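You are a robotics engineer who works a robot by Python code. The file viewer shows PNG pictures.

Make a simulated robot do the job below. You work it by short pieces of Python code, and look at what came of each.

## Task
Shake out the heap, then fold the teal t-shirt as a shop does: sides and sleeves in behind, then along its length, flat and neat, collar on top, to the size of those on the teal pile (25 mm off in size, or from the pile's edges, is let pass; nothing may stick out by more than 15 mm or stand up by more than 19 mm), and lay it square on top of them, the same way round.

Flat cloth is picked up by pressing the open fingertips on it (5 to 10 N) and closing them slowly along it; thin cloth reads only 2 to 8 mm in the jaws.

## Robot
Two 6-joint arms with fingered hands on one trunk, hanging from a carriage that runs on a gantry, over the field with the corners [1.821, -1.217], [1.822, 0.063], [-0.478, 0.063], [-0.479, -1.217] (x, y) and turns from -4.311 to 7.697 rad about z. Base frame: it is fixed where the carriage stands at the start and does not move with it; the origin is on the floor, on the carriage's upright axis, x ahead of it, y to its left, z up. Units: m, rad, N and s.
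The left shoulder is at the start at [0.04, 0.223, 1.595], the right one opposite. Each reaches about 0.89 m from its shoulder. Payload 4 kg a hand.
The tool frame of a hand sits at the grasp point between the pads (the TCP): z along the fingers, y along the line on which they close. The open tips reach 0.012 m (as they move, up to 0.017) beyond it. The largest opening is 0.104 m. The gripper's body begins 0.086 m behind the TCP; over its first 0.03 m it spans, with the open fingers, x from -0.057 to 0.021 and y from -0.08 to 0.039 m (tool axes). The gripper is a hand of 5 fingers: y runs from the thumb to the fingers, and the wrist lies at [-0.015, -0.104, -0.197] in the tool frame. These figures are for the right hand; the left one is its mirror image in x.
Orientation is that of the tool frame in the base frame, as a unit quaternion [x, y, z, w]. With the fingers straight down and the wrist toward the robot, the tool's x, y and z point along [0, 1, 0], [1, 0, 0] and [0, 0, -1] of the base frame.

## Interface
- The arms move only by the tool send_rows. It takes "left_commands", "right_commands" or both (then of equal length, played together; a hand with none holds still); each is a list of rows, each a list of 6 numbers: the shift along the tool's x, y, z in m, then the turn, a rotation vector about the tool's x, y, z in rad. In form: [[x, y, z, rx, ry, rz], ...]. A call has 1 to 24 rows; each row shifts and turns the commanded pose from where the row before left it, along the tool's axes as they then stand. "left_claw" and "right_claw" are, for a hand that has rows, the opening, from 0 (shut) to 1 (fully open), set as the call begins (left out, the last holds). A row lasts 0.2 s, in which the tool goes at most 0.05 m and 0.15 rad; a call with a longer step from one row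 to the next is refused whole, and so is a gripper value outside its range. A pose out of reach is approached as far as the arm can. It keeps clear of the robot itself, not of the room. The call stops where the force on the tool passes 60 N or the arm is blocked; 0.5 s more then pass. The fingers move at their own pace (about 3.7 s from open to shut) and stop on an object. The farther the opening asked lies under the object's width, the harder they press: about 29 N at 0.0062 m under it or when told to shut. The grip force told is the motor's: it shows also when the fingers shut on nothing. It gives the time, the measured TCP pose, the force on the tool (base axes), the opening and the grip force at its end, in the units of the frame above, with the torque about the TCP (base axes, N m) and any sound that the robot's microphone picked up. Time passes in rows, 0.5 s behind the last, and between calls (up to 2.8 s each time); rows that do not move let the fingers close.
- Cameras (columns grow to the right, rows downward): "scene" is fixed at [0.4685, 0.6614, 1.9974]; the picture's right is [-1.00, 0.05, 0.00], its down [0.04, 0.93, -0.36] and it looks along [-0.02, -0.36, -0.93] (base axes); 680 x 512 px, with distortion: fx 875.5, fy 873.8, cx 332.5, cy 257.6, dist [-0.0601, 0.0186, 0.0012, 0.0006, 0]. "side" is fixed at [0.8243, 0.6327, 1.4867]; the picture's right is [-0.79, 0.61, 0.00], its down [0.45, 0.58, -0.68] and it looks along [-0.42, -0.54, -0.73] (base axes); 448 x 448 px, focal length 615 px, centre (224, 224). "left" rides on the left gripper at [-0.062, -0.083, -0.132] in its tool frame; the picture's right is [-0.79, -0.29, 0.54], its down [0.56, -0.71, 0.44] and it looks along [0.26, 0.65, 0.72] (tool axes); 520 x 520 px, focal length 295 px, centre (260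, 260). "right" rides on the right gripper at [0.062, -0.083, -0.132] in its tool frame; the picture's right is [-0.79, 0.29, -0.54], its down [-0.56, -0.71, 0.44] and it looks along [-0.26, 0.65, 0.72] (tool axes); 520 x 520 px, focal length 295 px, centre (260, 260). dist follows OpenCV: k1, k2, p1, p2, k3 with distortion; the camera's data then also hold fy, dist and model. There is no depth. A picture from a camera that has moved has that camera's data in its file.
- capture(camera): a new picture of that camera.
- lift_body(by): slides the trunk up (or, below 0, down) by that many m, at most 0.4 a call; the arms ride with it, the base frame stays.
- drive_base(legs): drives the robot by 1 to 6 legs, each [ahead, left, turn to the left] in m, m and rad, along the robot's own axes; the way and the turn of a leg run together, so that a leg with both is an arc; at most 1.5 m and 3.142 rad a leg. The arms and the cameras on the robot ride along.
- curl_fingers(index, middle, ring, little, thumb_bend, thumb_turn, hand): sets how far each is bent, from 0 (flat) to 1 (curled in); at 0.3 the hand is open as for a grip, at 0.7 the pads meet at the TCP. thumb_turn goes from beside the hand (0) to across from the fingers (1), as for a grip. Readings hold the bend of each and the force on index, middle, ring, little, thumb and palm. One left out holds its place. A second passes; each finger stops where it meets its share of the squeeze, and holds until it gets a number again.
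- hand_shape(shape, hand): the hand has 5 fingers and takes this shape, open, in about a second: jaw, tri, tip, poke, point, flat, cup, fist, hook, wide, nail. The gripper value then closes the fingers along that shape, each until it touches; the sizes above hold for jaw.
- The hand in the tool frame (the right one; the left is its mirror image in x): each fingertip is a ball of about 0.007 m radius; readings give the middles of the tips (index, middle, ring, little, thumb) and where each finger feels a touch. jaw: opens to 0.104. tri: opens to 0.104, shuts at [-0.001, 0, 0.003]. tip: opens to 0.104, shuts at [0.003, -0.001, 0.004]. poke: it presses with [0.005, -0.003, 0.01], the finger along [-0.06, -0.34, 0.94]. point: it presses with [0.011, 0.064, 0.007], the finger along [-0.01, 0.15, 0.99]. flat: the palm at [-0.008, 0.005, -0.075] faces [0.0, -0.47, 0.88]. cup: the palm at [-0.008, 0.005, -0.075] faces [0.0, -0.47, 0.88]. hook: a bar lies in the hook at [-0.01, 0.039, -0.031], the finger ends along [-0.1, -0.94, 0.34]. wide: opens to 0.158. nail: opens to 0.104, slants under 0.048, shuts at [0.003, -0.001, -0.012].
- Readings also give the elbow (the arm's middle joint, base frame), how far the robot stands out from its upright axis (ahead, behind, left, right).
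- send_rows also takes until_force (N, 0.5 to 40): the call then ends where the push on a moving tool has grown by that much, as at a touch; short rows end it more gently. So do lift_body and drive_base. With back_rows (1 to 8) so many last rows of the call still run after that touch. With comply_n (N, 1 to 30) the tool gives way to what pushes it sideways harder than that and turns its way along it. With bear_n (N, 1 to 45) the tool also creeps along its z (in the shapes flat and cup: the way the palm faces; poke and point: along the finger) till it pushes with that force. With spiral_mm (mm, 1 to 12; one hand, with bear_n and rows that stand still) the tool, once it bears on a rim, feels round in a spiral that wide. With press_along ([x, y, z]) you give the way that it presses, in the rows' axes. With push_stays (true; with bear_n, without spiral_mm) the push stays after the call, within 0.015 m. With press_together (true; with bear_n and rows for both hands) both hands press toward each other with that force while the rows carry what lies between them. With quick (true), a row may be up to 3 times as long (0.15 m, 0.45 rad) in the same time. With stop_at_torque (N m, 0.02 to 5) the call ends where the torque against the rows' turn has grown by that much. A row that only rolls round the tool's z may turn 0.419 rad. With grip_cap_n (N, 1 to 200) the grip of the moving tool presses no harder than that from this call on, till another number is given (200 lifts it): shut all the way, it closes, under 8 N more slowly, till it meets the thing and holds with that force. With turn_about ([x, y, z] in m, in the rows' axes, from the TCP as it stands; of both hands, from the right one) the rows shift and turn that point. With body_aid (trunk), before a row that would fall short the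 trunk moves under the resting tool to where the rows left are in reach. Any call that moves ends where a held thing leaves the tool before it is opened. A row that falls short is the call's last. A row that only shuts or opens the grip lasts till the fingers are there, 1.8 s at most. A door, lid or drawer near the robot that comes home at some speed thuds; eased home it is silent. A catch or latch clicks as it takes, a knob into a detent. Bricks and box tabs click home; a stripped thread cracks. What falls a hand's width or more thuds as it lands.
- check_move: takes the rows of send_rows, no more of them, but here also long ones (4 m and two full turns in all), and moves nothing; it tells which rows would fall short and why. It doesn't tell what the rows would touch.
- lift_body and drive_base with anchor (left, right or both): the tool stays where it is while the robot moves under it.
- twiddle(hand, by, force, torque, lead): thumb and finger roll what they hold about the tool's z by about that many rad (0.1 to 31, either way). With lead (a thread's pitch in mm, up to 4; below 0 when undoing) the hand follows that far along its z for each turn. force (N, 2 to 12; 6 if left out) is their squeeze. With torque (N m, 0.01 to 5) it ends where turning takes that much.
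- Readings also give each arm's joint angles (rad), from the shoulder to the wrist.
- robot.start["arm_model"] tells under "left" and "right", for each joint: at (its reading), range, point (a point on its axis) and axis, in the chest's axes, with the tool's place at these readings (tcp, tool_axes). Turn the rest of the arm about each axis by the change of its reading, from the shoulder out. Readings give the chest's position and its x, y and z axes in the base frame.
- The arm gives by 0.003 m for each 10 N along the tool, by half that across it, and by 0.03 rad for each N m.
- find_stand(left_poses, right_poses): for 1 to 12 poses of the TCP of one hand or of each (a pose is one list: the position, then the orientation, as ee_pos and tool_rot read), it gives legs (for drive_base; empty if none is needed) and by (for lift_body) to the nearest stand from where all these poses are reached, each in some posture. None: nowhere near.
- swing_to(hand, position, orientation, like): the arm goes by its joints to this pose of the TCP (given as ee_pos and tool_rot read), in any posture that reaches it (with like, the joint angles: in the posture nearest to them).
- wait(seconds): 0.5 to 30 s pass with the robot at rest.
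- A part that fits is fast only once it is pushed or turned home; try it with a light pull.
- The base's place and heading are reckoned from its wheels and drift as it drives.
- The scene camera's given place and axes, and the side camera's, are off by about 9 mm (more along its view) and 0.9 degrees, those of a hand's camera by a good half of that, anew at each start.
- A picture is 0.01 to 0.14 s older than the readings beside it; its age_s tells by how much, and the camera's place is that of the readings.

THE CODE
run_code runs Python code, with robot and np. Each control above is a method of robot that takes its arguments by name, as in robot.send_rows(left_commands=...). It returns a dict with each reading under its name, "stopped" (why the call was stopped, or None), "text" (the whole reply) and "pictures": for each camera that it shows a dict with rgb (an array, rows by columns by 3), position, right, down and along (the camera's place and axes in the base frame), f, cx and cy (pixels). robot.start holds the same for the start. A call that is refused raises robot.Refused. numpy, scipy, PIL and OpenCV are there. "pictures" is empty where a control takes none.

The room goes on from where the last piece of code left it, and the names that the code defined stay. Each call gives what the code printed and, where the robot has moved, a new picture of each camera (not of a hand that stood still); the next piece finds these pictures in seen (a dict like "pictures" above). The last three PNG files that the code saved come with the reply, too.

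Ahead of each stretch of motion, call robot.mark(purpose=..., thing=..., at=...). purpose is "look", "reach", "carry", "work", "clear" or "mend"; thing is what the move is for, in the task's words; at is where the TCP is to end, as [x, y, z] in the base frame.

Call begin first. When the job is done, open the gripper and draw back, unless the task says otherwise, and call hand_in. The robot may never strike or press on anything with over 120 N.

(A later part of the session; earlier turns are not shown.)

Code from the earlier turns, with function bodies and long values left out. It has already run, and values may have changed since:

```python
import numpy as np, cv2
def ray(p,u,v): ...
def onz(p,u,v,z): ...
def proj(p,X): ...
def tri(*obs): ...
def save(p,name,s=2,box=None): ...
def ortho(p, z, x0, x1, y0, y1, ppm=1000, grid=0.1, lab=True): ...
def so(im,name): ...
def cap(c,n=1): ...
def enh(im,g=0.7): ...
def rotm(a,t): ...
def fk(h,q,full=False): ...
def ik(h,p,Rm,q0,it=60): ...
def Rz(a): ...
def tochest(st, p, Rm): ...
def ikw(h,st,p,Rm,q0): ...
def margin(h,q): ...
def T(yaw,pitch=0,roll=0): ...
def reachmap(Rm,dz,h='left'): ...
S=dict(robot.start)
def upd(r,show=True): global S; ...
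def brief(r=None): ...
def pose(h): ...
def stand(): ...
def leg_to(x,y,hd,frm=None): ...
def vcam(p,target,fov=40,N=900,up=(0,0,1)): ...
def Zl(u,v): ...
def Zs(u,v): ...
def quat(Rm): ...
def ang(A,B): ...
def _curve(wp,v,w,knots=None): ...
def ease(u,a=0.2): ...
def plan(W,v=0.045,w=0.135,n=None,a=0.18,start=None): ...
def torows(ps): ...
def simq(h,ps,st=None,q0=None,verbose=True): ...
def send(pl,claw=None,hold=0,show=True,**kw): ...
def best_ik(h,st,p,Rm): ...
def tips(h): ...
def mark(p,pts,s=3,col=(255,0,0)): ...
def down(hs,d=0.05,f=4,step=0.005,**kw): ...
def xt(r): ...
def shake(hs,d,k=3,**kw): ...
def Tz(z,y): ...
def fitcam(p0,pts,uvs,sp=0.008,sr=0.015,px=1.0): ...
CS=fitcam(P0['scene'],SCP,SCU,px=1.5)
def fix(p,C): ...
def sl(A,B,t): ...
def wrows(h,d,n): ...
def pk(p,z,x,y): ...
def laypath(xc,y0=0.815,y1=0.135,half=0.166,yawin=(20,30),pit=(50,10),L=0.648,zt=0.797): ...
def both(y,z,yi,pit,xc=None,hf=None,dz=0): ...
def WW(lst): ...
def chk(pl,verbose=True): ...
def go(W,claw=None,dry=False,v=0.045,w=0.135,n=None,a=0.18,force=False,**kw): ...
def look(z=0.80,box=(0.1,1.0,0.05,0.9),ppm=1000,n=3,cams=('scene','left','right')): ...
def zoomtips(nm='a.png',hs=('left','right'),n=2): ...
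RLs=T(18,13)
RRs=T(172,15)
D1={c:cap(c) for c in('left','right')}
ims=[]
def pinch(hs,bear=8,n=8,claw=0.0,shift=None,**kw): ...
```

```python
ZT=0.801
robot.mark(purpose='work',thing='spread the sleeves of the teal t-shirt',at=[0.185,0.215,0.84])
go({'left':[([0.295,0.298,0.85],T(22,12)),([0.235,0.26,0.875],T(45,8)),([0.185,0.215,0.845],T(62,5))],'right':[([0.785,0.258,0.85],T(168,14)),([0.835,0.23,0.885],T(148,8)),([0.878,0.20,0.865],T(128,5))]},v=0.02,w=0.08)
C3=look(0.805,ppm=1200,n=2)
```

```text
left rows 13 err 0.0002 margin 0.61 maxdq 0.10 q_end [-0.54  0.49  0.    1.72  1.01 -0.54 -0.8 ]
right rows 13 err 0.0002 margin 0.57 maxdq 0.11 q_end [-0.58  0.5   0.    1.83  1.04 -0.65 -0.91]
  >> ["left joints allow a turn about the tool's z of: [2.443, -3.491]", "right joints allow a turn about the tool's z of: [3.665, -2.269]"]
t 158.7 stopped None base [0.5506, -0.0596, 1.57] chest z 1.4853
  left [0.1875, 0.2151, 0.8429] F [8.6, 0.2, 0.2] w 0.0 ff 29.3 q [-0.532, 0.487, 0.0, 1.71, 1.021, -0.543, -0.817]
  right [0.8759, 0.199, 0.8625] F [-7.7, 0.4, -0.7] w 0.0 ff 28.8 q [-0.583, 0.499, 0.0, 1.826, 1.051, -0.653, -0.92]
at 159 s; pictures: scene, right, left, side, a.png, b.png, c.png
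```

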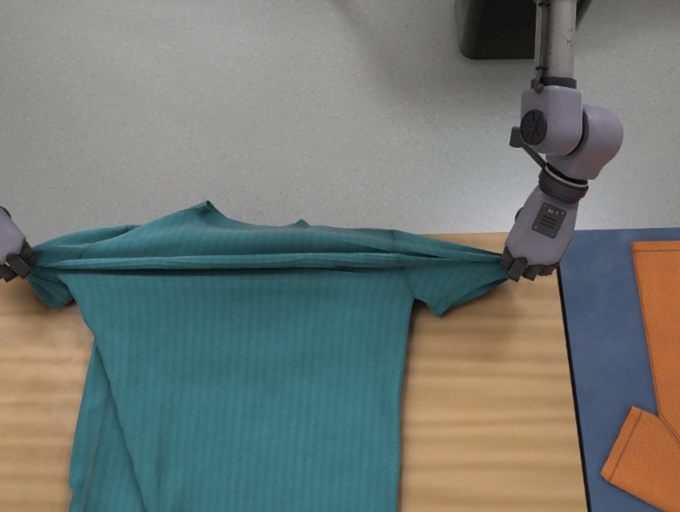

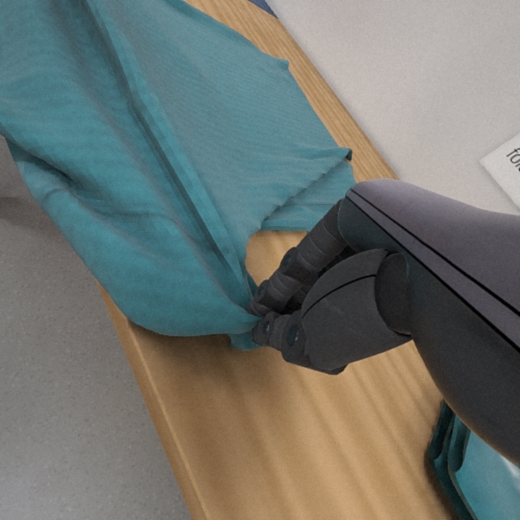

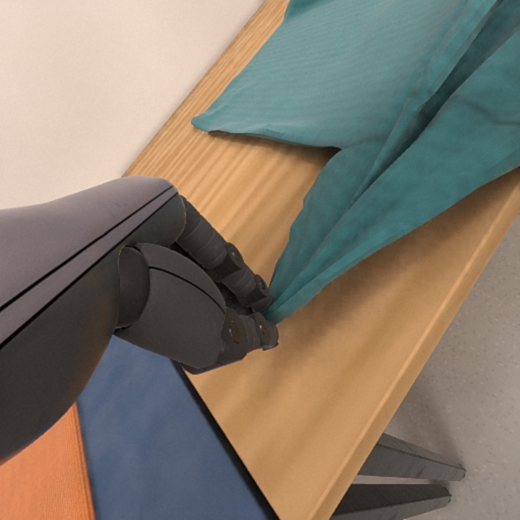

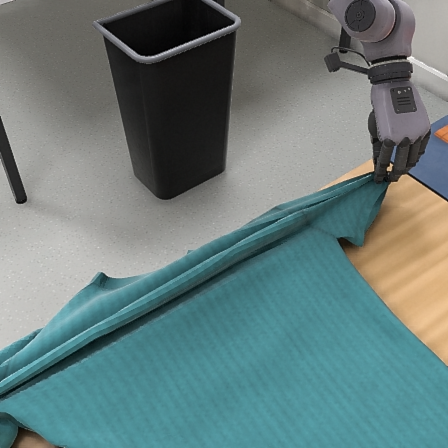

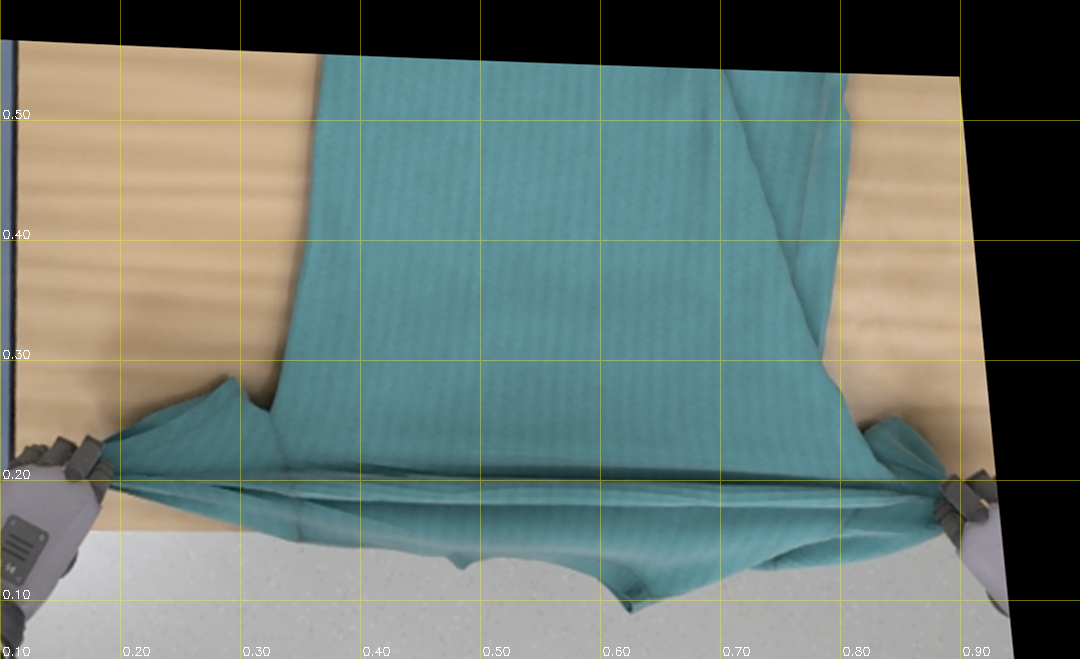

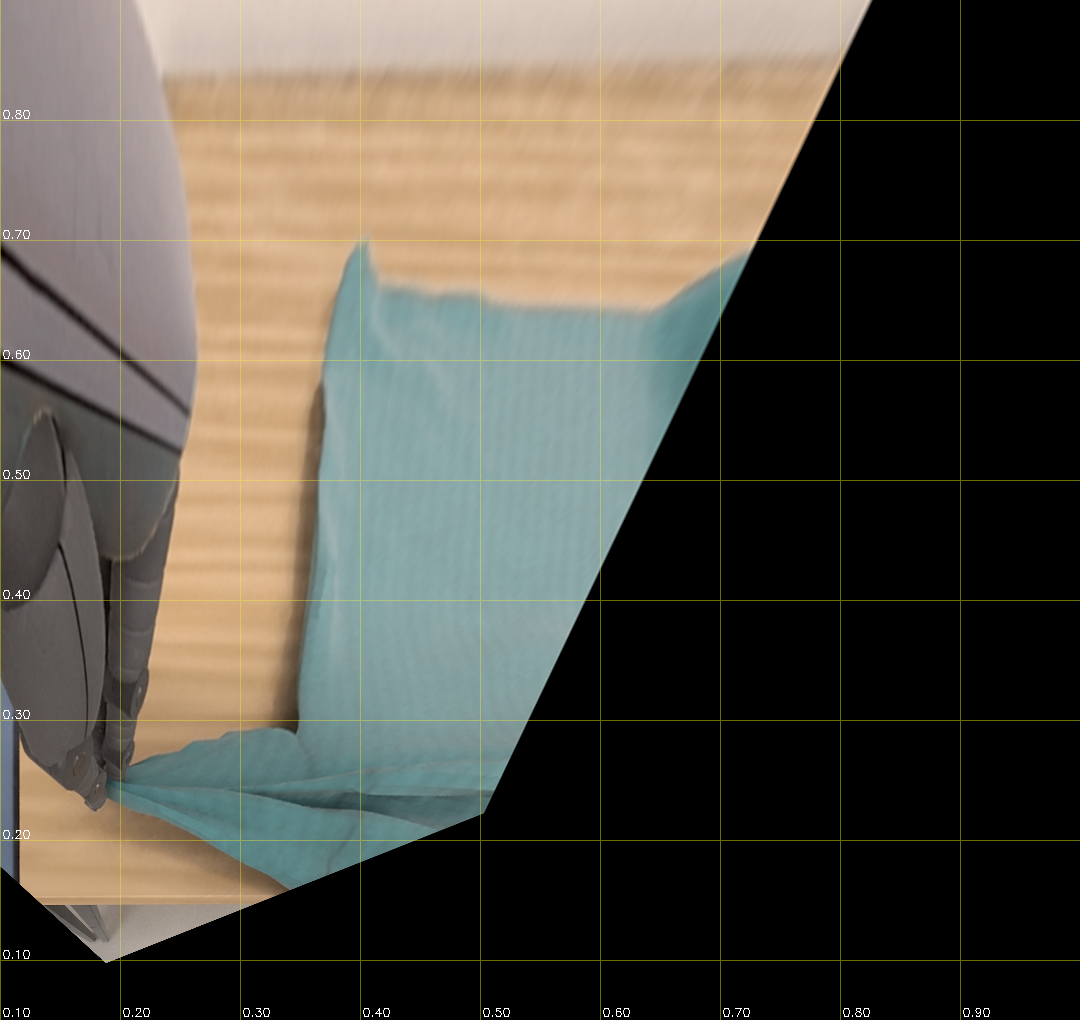

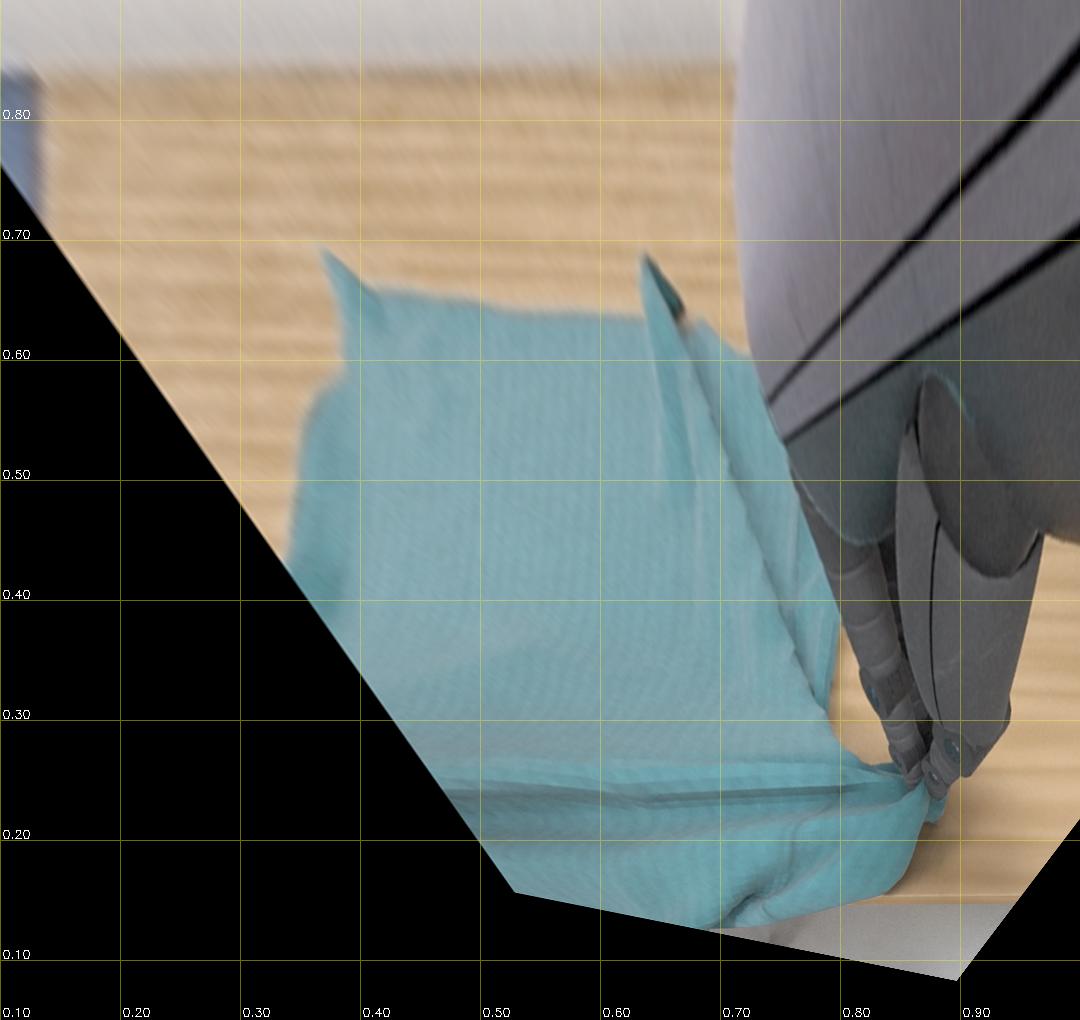

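```python
robot.mark(purpose='work',thing='lay the sleeves of the teal t-shirt down',at=[0.205,0.32,0.818])
go({'left':[([0.196,0.26,0.845],T(55,5)),([0.203,0.325,0.822],T(45,8))],'right':[([0.868,0.25,0.85],T(132,5)),([0.862,0.32,0.824],T(140,8))]},v=0.02,w=0.08)
C3=look(0.805,ppm=1200,n=2,cams=('scene',))
```

```text
left rows 8 err 0.0001 margin 0.62 maxdq 0.10 q_end [-0.1   0.42  0.    1.32  1.25 -0.87 -1.31]
right rows 8 err 0.0001 margin 0.57 maxdq 0.09 q_end [-0.1   0.37  0.    1.37  1.19 -0.93 -1.33]
  >> ["left joints allow a turn about the tool's z of: [1.92, -3.84]", "right joints allow a turn about the tool's z of: [3.84, -1.92]"]
t 161.1 stopped None base [0.5506, -0.0597, 1.57] chest z 1.4854
  left [0.2016, 0.3242, 0.8218] F [3.9, -0.3, 0.2] w 0.0 ff 29.4 q [-0.096, 0.419, 0.0, 1.319, 1.246, -0.866, -1.306]
  right [0.8643, 0.3189, 0.8234] F [-4.0, -0.6, -0.4] w 0.0 ff 29.2 q [-0.108, 0.377, 0.0, 1.368, 1.19, -0.922, -1.323]
at 161 s; pictures: scene, right, left, side, a.png
```

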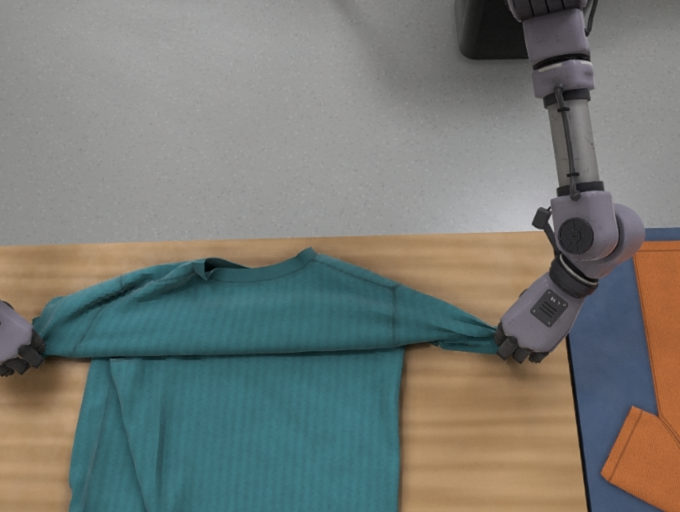

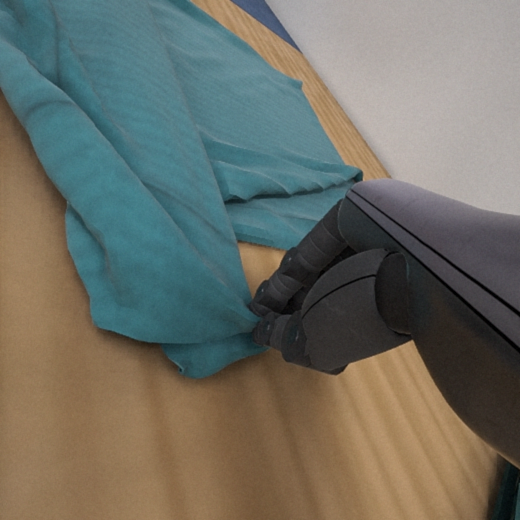

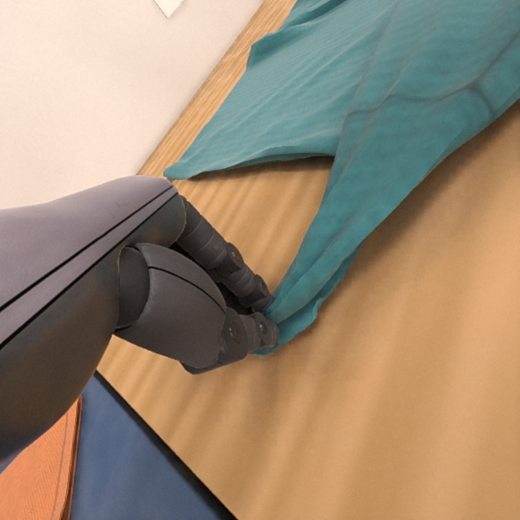

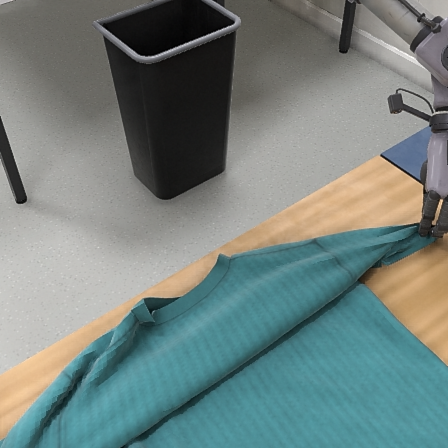

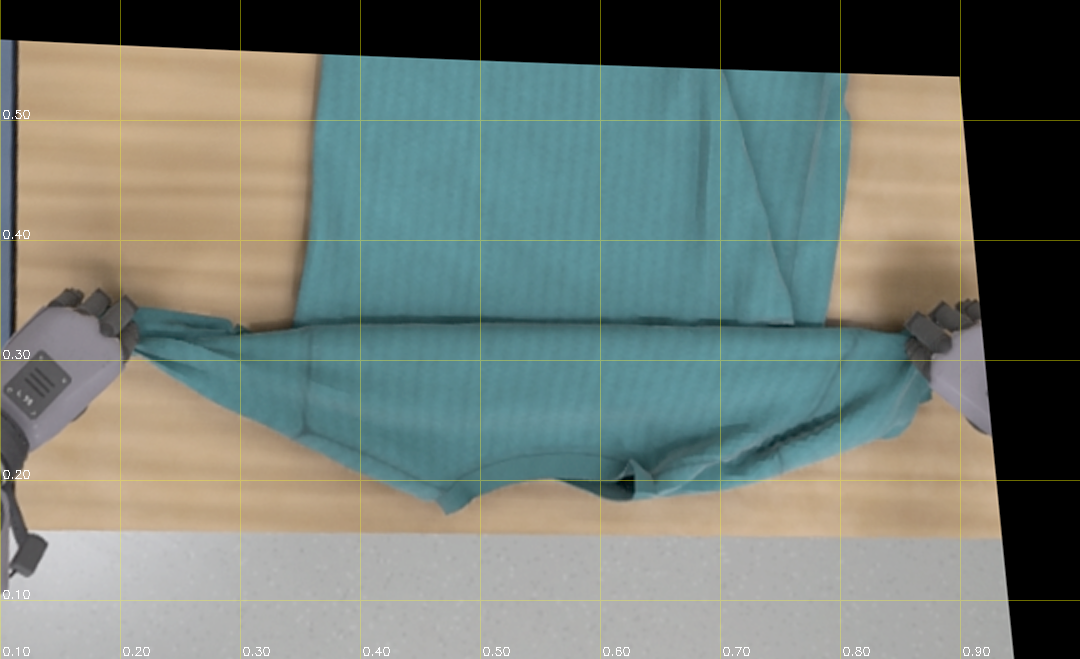

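```python
go({'left':[([0.204,0.29,0.826],T(47,8)),([0.212,0.268,0.818],T(50,8))],'right':[([0.861,0.285,0.827],T(138,8)),([0.856,0.264,0.819],T(135,8))]},v=0.014,w=0.08)
def release(hs,op=0.35,n=5,rise=0.004):
    a={}
    for h in hs:a[h+'_commands']=wrows(h,[0,0,rise],n);a[h+'_claw']=op
    return upd(robot.send_rows(**a),False)
robot.mark(purpose='clear',thing='sleeves of the teal t-shirt',at=[0.27,0.42,1.0])
release(['left','right'],0.35,5,0.008)
pL,RL=pose('left');pR,RR=pose('right')
go({'left':[(pL+[0,0,0.05],RL),([0.27,0.42,1.01],T(50,0))],'right':[(pR+[0,0,0.05],RR),([0.86,0.42,1.01],T(130,0))]},v=0.04)
C4=look(0.805,ppm=1200,n=2)
```

```text
left rows 5 err 0.0001 margin 0.82 maxdq 0.05 q_end [-0.3   0.43  0.    1.49  1.23 -0.73 -1.21]
right rows 5 err 0.0001 margin 0.78 maxdq 0.05 q_end [-0.3   0.38  0.    1.52  1.18 -0.8  -1.25]
  >> ["left joints allow a turn about the tool's z of: [2.094, -3.665]", "right joints allow a turn about the tool's z of: [3.84, -2.094]"]
t 162.7 stopped None base [0.5506, -0.0596, 1.57] chest z 1.4854
  left [0.2103, 0.2681, 0.8174] F [2.1, 0.4, 0.3] w 0.0 ff 29.5 q [-0.293, 0.428, 0.0, 1.487, 1.225, -0.737, -1.216]
  right [0.8567, 0.2649, 0.8197] F [-2.2, 0.0, 0.3] w 0.0 ff 29.1 q [-0.297, 0.384, 0.0, 1.525, 1.18, -0.801, -1.251]
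left rows 9 err 0.0001 margin 0.55 maxdq 0.15 q_end [ 0.08  0.26  0.    1.83  0.64 -1.37 -0.6 ]
right rows 9 err 0.0000 margin 0.55 maxdq 0.14 q_end [ 0.08  0.37  0.    1.8   0.75 -1.32 -0.61]
  >> ["left joints allow a turn about the tool's z of: [1.222, -1.396]", "right joints allow a turn about the tool's z of: [2.793, -1.222]"]
t 166.5 stopped None base [0.5506, -0.0597, 1.57] chest z 1.4853
  left [0.2705, 0.4186, 1.0107] F [-0.3, -0.4, 0.1] w 0.037 ff 0.1 q [0.073, 0.26, 0.0, 1.838, 0.648, -1.36, -0.606]
  right [0.8596, 0.4201, 1.0095] F [0.1, -0.3, -0.6] w 0.0352 ff 0.0 q [0.077, 0.374, 0.0, 1.796, 0.757, -1.326, -0.609]
at 167 s; pictures: scene, right, left, side, a.png, b.png, c.png
```

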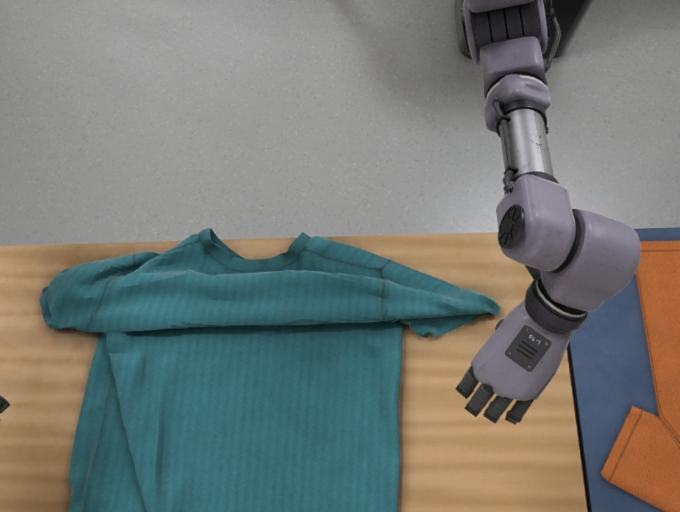

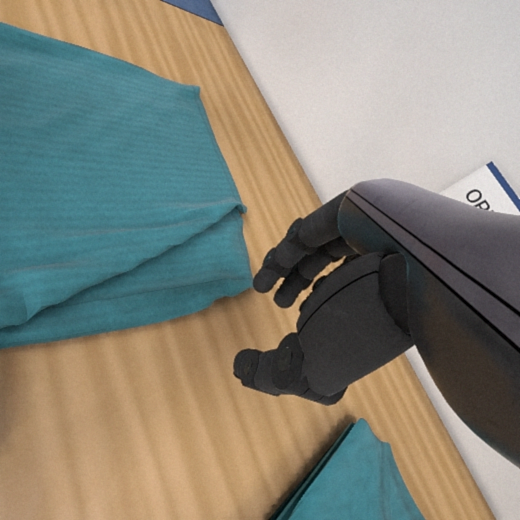

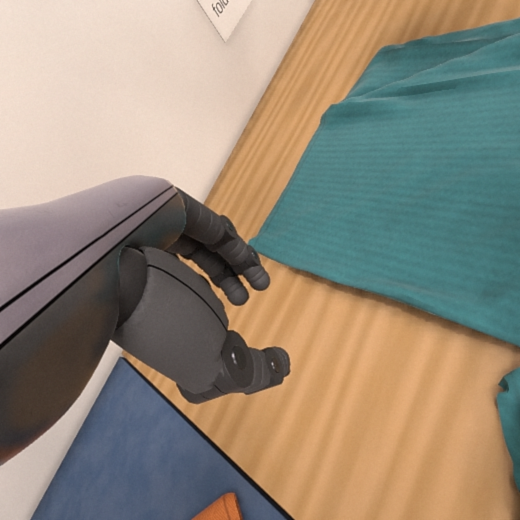

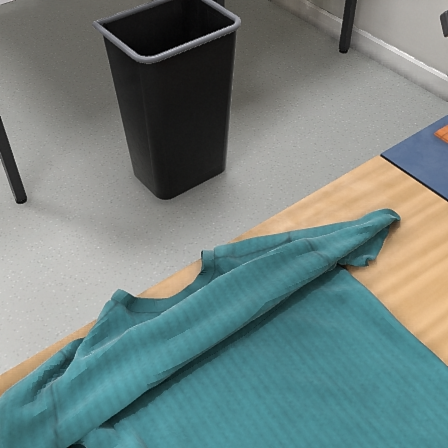

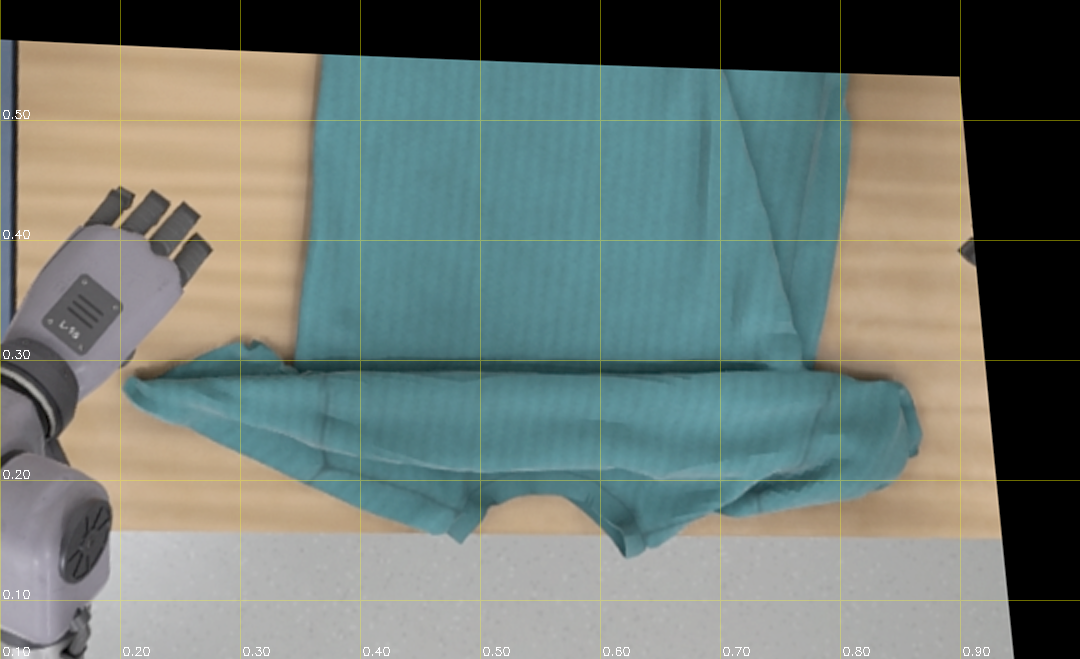

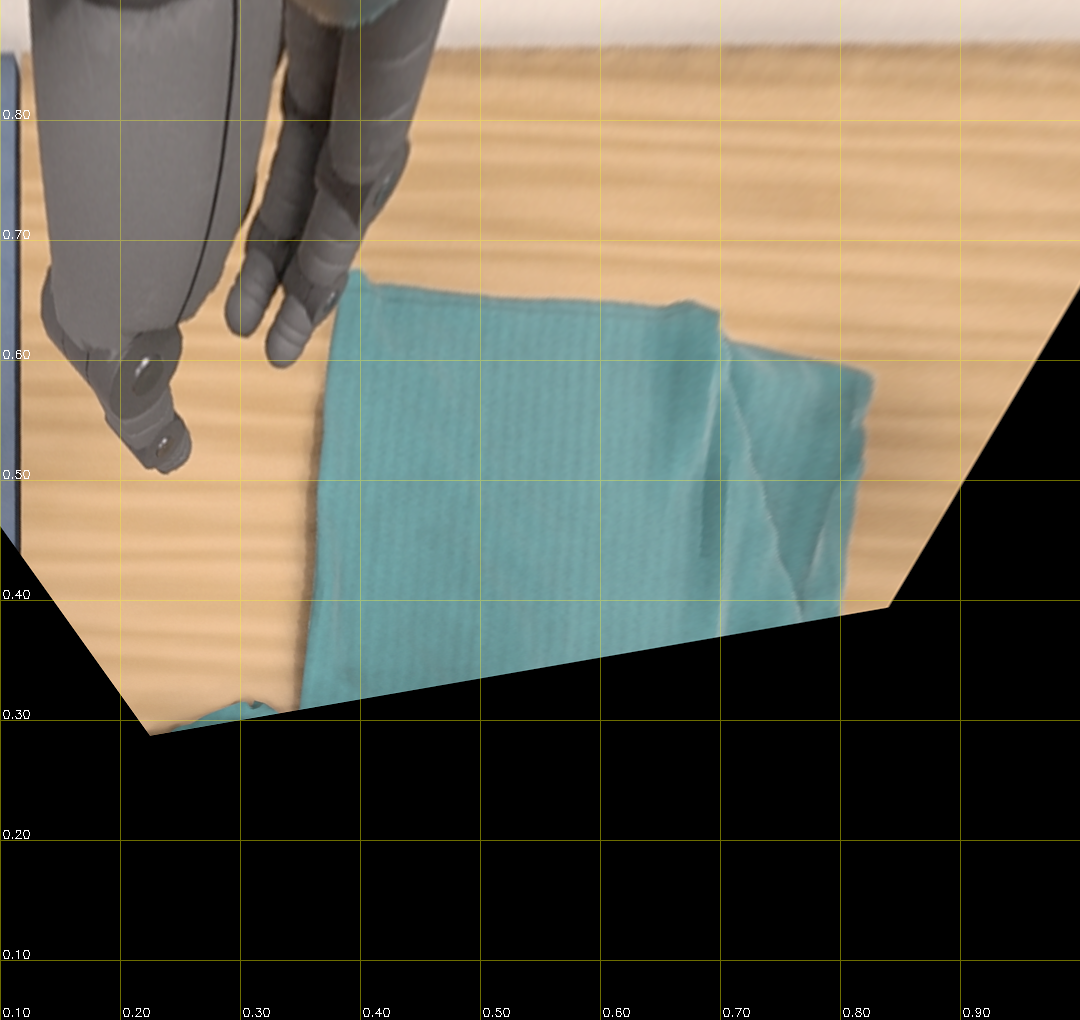

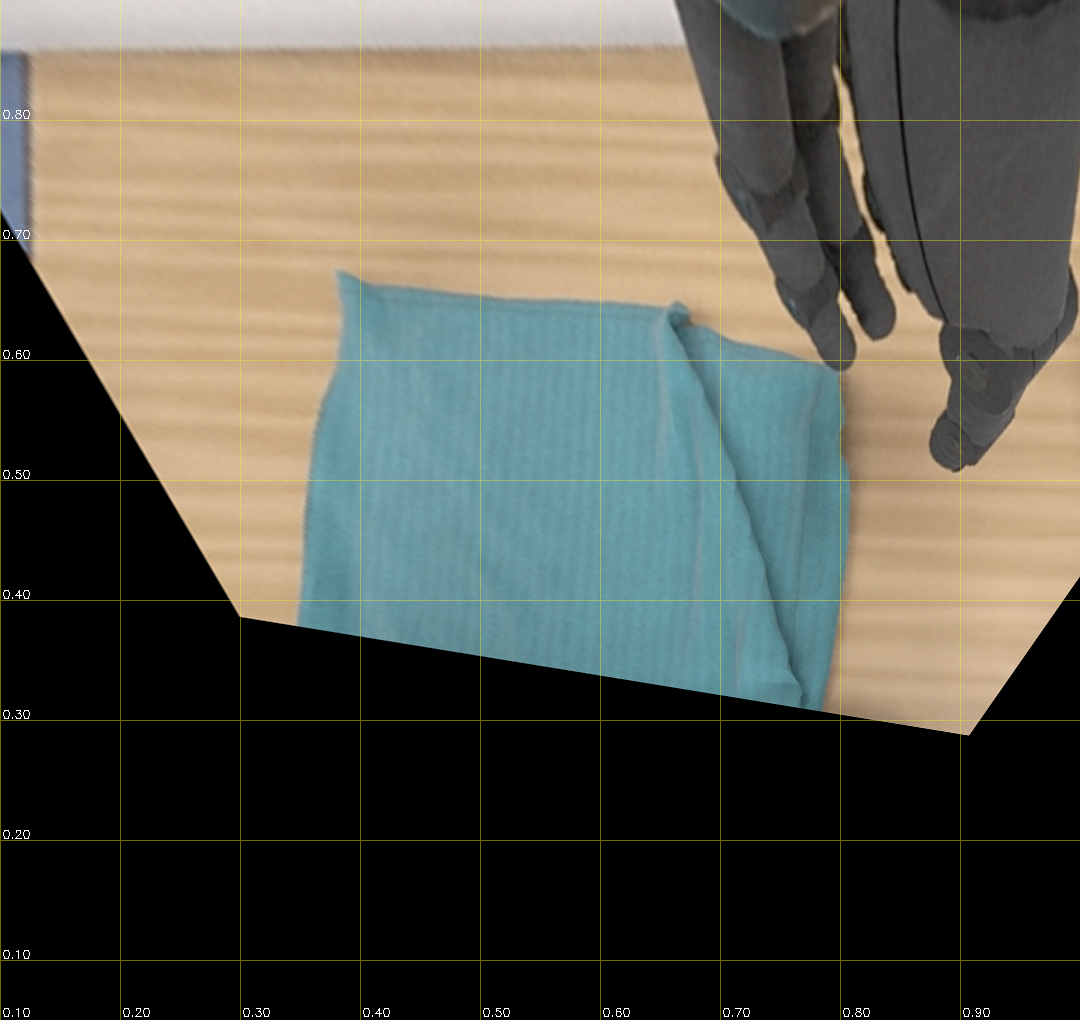

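```python
def hp(im,s=12,g=6):
    gr=cv2.cvtColor(im,cv2.COLOR_RGB2GRAY).astype(np.float32);b=cv2.GaussianBlur(gr,(0,0),s)
    return np.clip(128+g*(gr-b)*100/(b+5),0,255).astype(np.uint8)
C4b={c:cap(c,6) for c in('left','right')}
so(hp(ortho(C4b['left'],0.805,0.3,0.86,0.28,0.72,2000,grid=0)),'a.png')
so(hp(ortho(fix(cap('scene',6),CS),0.805,0.18,0.9,0.12,0.56,1600,grid=0)),'b.png')
so(enh(vcam(C4b['left'],[0.38,0.56,0.80],36,900)['rgb'],0.6),'c.png')
```

```text
at 167 s; pictures: a.png, b.png, c.png
```

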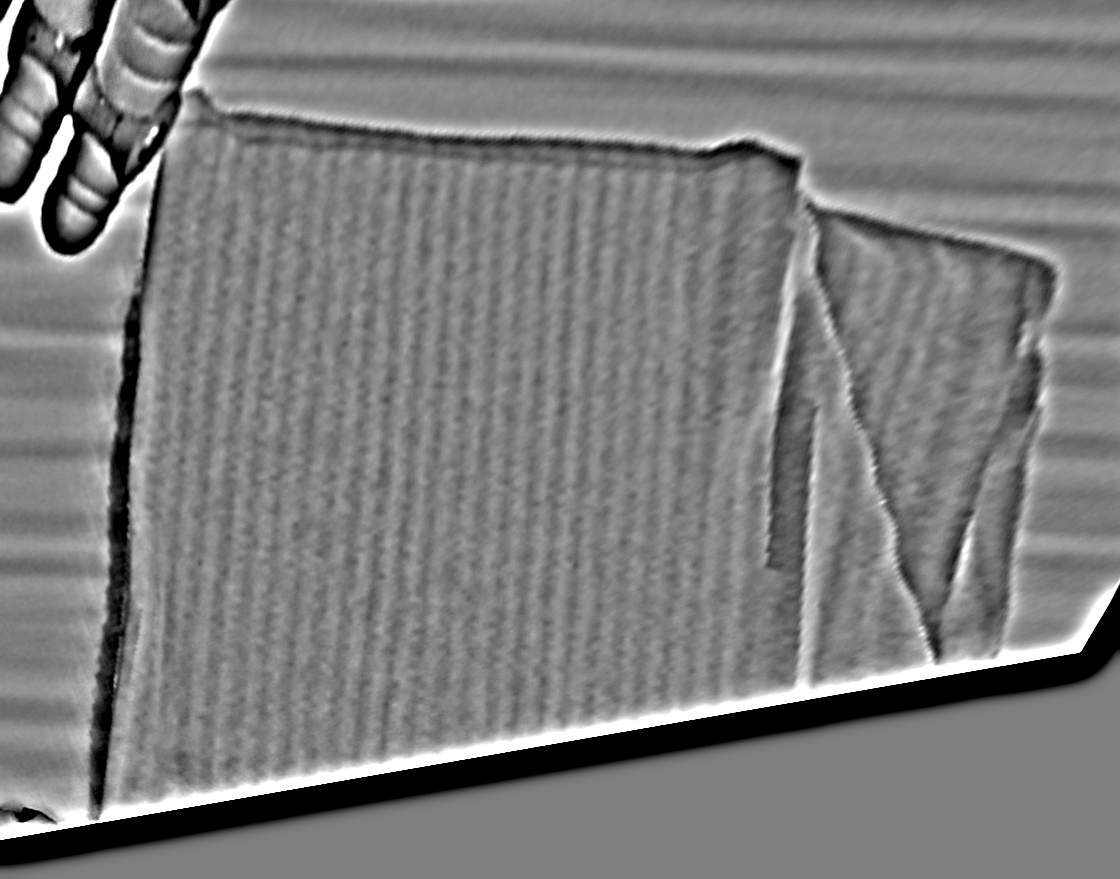

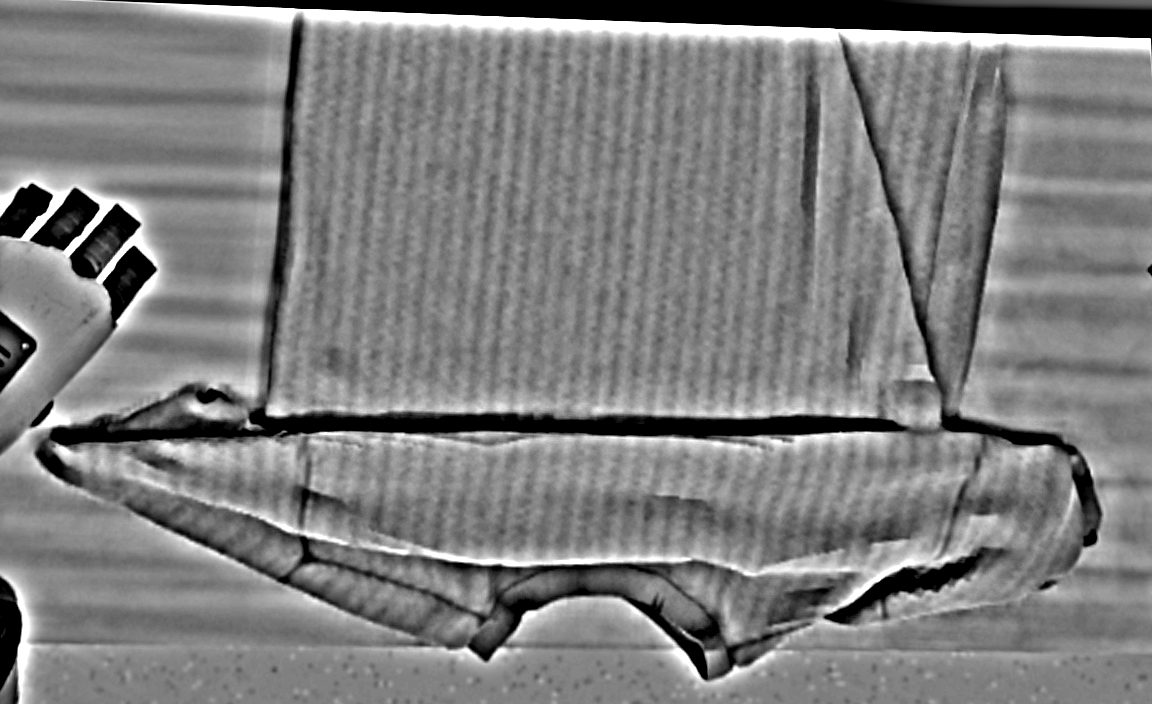

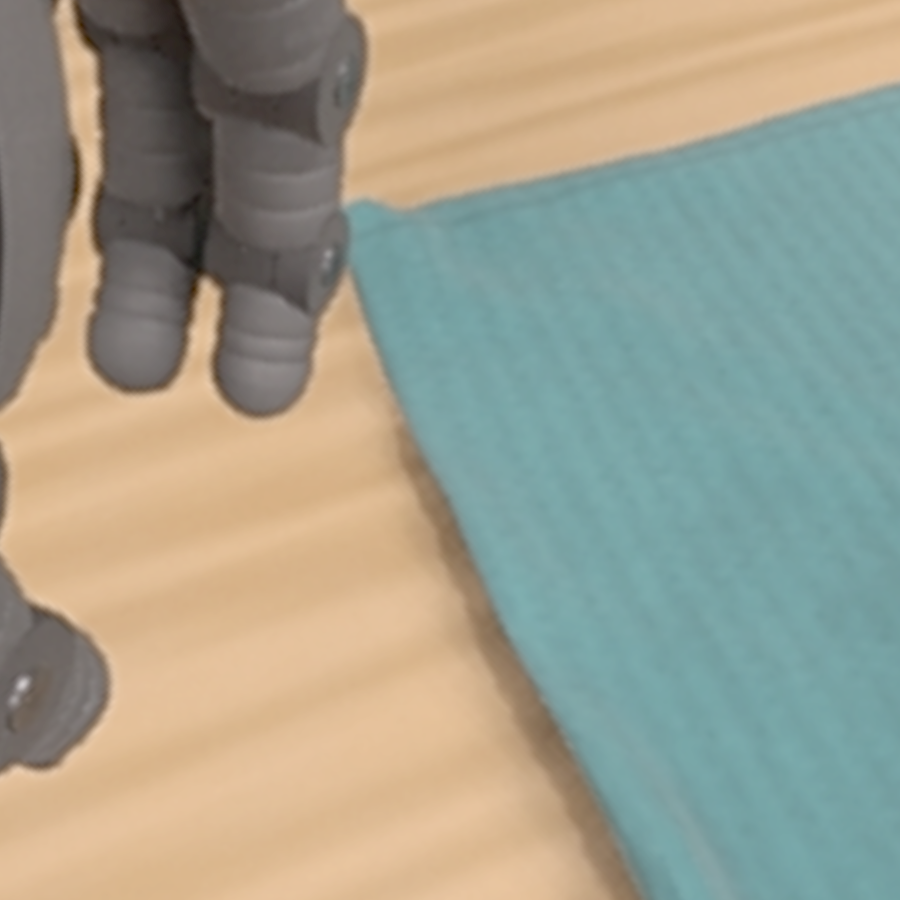

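```python
for by in (0.04,0.06):
  for zt in (1.36,1.30,1.25):
    st=(0.575,by,np.pi/2,zt)
    WL=[(np.array([0.397,0.648,0.815]),T(25,8)),(np.array([0.36,0.68,0.95]),T(45,15)),(np.array([0.32,0.80,0.82]),T(60,20))]
    WR=[(np.array([0.79,0.575,0.815]),T(160,8)),(np.array([0.79,0.66,0.95]),T(135,15)),(np.array([0.79,0.80,0.82]),T(120,20))]
    for h,Wx in(('left',WL),('right',WR)):
        print(by,zt,h,[(lambda q:q[0].round(2).tolist() if q else None)(best_ik(h,st,*w)) for w in Wx])
```

```text
0.04 1.36 left [[0.64, 0.06, 0.0, 0.82, 0.82, -1.22, -1.36], [0.5, 0.14, 0.0, 1.4, 0.77, -1.25, -0.8], None]
0.04 1.36 right [[0.39, 0.16, 0.0, 1.22, 0.9, -1.39, -1.33], [0.44, 0.15, 0.0, 1.5, 0.78, -1.27, -0.77], None]
0.04 1.3 left [[0.58, 0.06, 0.0, 1.12, 0.78, -1.38, -1.19], [0.54, 0.15, 0.0, 1.53, 0.76, -1.38, -0.69], None]
0.04 1.3 right [[0.36, 0.18, 0.0, 1.44, 0.91, -1.51, -1.18], [0.48, 0.16, 0.0, 1.62, 0.76, -1.4, -0.66], None]
0.04 1.25 left [[0.57, 0.07, 0.0, 1.28, 0.77, -1.49, -1.08], [0.59, 0.16, 0.0, 1.61, 0.75, -1.48, -0.61], [0.91, 0.14, 0.0, 0.58, 0.87, -0.78, -1.01]]
0.04 1.25 right [[0.37, 0.2, 0.0, 1.58, 0.93, -1.61, -1.06], [0.54, 0.17, 0.0, 1.7, 0.76, -1.5, -0.57], [0.86, 0.07, 0.0, 0.68, 0.76, -0.77, -0.9]]
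0.06 1.36 left [[0.54, 0.06, 0.0, 0.99, 0.81, -1.26, -1.31], [0.44, 0.15, 0.0, 1.5, 0.78, -1.27, -0.77], None]
0.06 1.36 right [[0.31, 0.17, 0.0, 1.32, 0.91, -1.41, -1.3], [0.38, 0.16, 0.0, 1.59, 0.78, -1.29, -0.74], None]
0.06 1.3 left [[0.5, 0.07, 0.0, 1.24, 0.78, -1.41, -1.15], [0.48, 0.16, 0.0, 1.62, 0.76, -1.4, -0.66], [0.92, 0.15, 0.0, 0.41, 1.02, -0.69, -1.2]]
0.06 1.3 right [[0.3, 0.19, 0.0, 1.53, 0.92, -1.52, -1.15], [0.42, 0.18, 0.0, 1.71, 0.77, -1.41, -0.63], [0.83, 0.07, 0.0, 0.6, 0.86, -0.69, -1.03]]
0.06 1.25 left [[0.5, 0.07, 0.0, 1.39, 0.77, -1.52, -1.05], [0.54, 0.17, 0.0, 1.7, 0.76, -1.5, -0.57], [0.77, 0.14, 0.0, 0.84, 0.8, -0.85, -0.88]]
0.06 1.25 right [[0.31, 0.22, 0.0, 1.67, 0.94, -1.61, -1.03], [0.48, 0.19, 0.0, 1.79, 0.78, -1.51, -0.54], [0.74, 0.07, 0.0, 0.9, 0.7, -0.84, -0.8]]
at 167 s; pictures: none, as the robot has not moved
```

```python
robot.mark(purpose='reach',thing='hem corners of the teal t-shirt',at=[0.397,0.648,0.815])
r=upd(robot.drive_base(legs=[leg_to(0.578,0.052,np.pi/2)]));xt(r)
r=upd(robot.lift_body(by=-0.11));xt(r)
```

```text
t 168.0 stopped None base [0.5749, 0.0518, 1.567] chest z 1.4854
  left [0.2995, 0.5319, 1.0108] F [-0.1, -0.1, 0.4] w 0.037 ff 0.1 q [0.072, 0.26, 0.0, 1.84, 0.648, -1.36, -0.606]
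  right [0.8879, 0.5325, 1.0097] F [0.7, -0.2, -0.3] w 0.0352 ff 0.0 q [0.077, 0.372, 0.0, 1.798, 0.756, -1.326, -0.609]
t 169.9 stopped None base [0.575, 0.0522, 1.567] chest z 1.3751
  left [0.2993, 0.5324, 0.9013] F [-0.3, 0.0, 0.0] w 0.037 ff 0.0 q [0.072, 0.262, 0.0, 1.841, 0.649, -1.36, -0.604]
  right [0.8879, 0.5327, 0.9006] F [0.1, -0.1, -0.9] w 0.0352 ff 0.0 q [0.077, 0.374, 0.0, 1.801, 0.756, -1.328, -0.607]
at 170 s; pictures: scene, right, left, side
```

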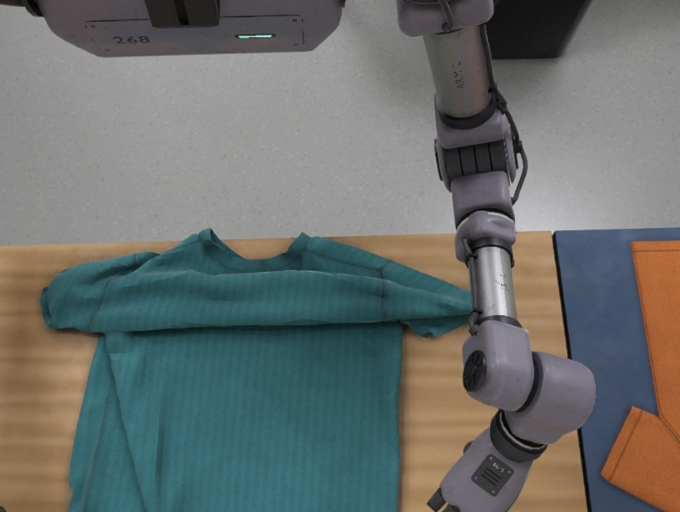

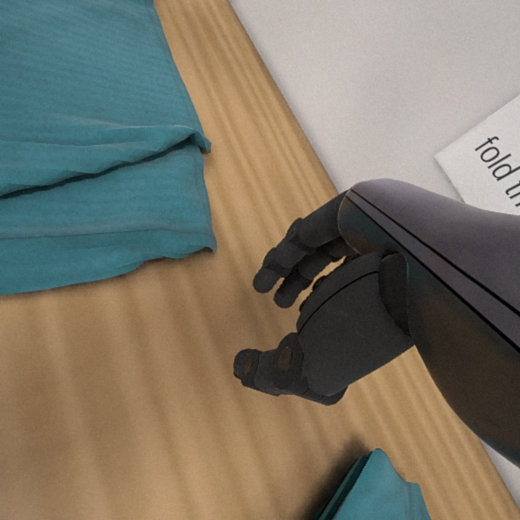

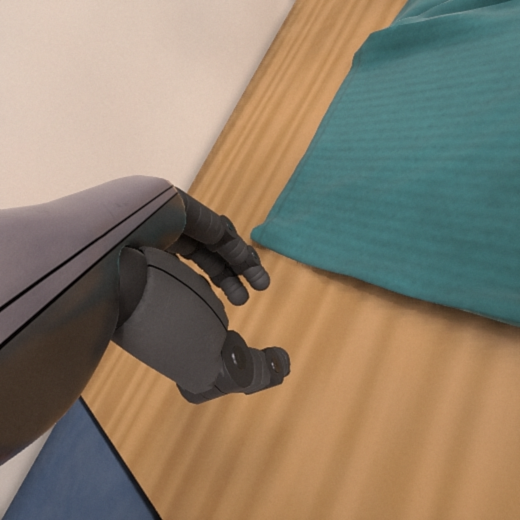

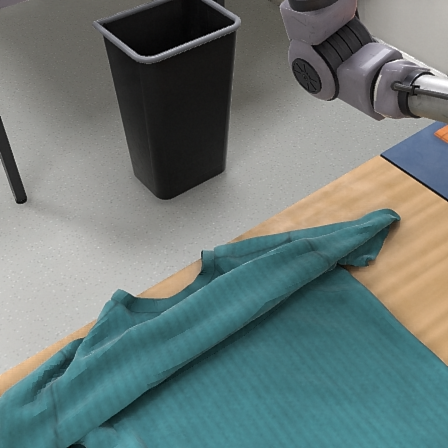

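```python
r=upd(robot.lift_body(by=-0.115,anchor='both'));xt(r)
C5={c:cap(c,3) for c in('left','right')}
so(np.hstack([enh(ortho(C5['left'],0.805,0.32,0.50,0.52,0.72,3500,0.02),0.6),enh(ortho(C5['right'],0.805,0.68,0.86,0.48,0.68,3500,0.02),0.6)]),'a.png')
so(np.hstack([enh(vcam(C5['left'],[0.39,0.62,0.80],30,700)['rgb'],0.6),enh(vcam(C5['right'],[0.79,0.56,0.80],36,700)['rgb'],0.6)]),'b.png')
```

```text
t 172.2 stopped None base [0.575, 0.0522, 1.567] chest z 1.2634
  left [0.2992, 0.5318, 0.9009] F [-0.4, -0.1, 0.2] w 0.037 ff 0.0 q [0.164, 0.356, 0.0, 2.082, 0.728, -1.607, -0.387]
  right [0.8879, 0.5321, 0.9004] F [0.2, -0.5, -0.4] w 0.0352 ff 0.0 q [0.15, 0.508, 0.0, 2.042, 0.862, -1.529, -0.37]
Traceback (most recent call last):
  File "code62", line 4, in <module>
    so(np.hstack([enh(ortho(C5['left'],0.805,0.32,0.50,0.52,0.72,3500,0.02),0.6),enh(ortho(C5['right'],0.805,0.68,0.86,0.48,0.68,3500,0.02),0.6)]),'a.png')
       ~~~~~~~~~^^^^^^^^^^^^^^^^^^^^^^^^^^^^^^^^^^^^^^^^^^^^^^^^^^^^^^^^^^^^^^^^^^^^^^^^^^^^^^^^^^^^^^^^^^^^^^^^^^^^^^^^^^^^^^^^^^^^^^^^^^^^^^^^^^
ValueError: all the input array dimensions except for the concatenation axis must match exactly, but along dimension 0, the array at index 0 has size 699 and the array at index 1 has size 700
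at 172 s; pictures: scene, side
```

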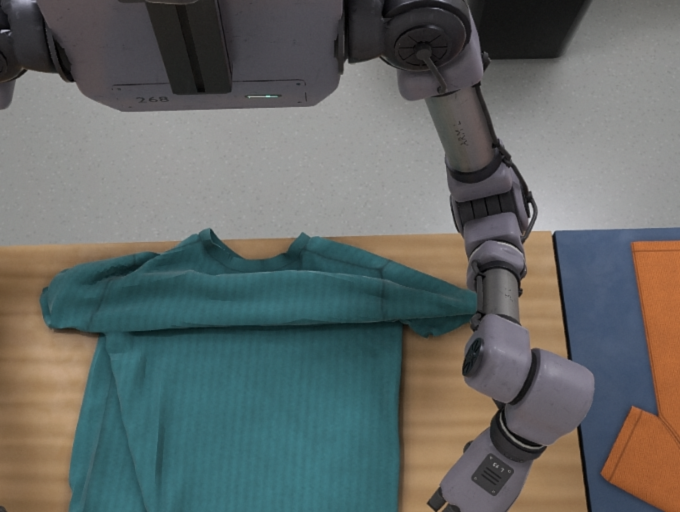

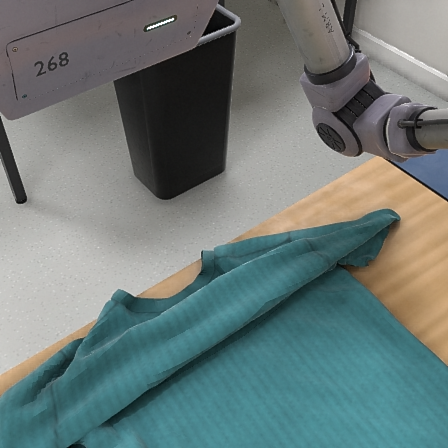

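```python
def hs_(*ims):
    H=max(i.shape[0] for i in ims);return np.hstack([np.pad(i,((0,H-i.shape[0]),(0,4))+((0,0),)*(i.ndim-2)) for i in ims])
so(hs_(enh(ortho(C5['left'],0.805,0.32,0.50,0.52,0.72,3500,0.02),0.6),enh(ortho(C5['right'],0.805,0.68,0.86,0.48,0.68,3500,0.02),0.6)),'a.png')
so(hs_(enh(vcam(C5['left'],[0.39,0.62,0.80],30,700)['rgb'],0.6),enh(vcam(C5['right'],[0.79,0.56,0.80],36,700)['rgb'],0.6)),'b.png')
```

```text
at 172 s; pictures: a.png, b.png
```

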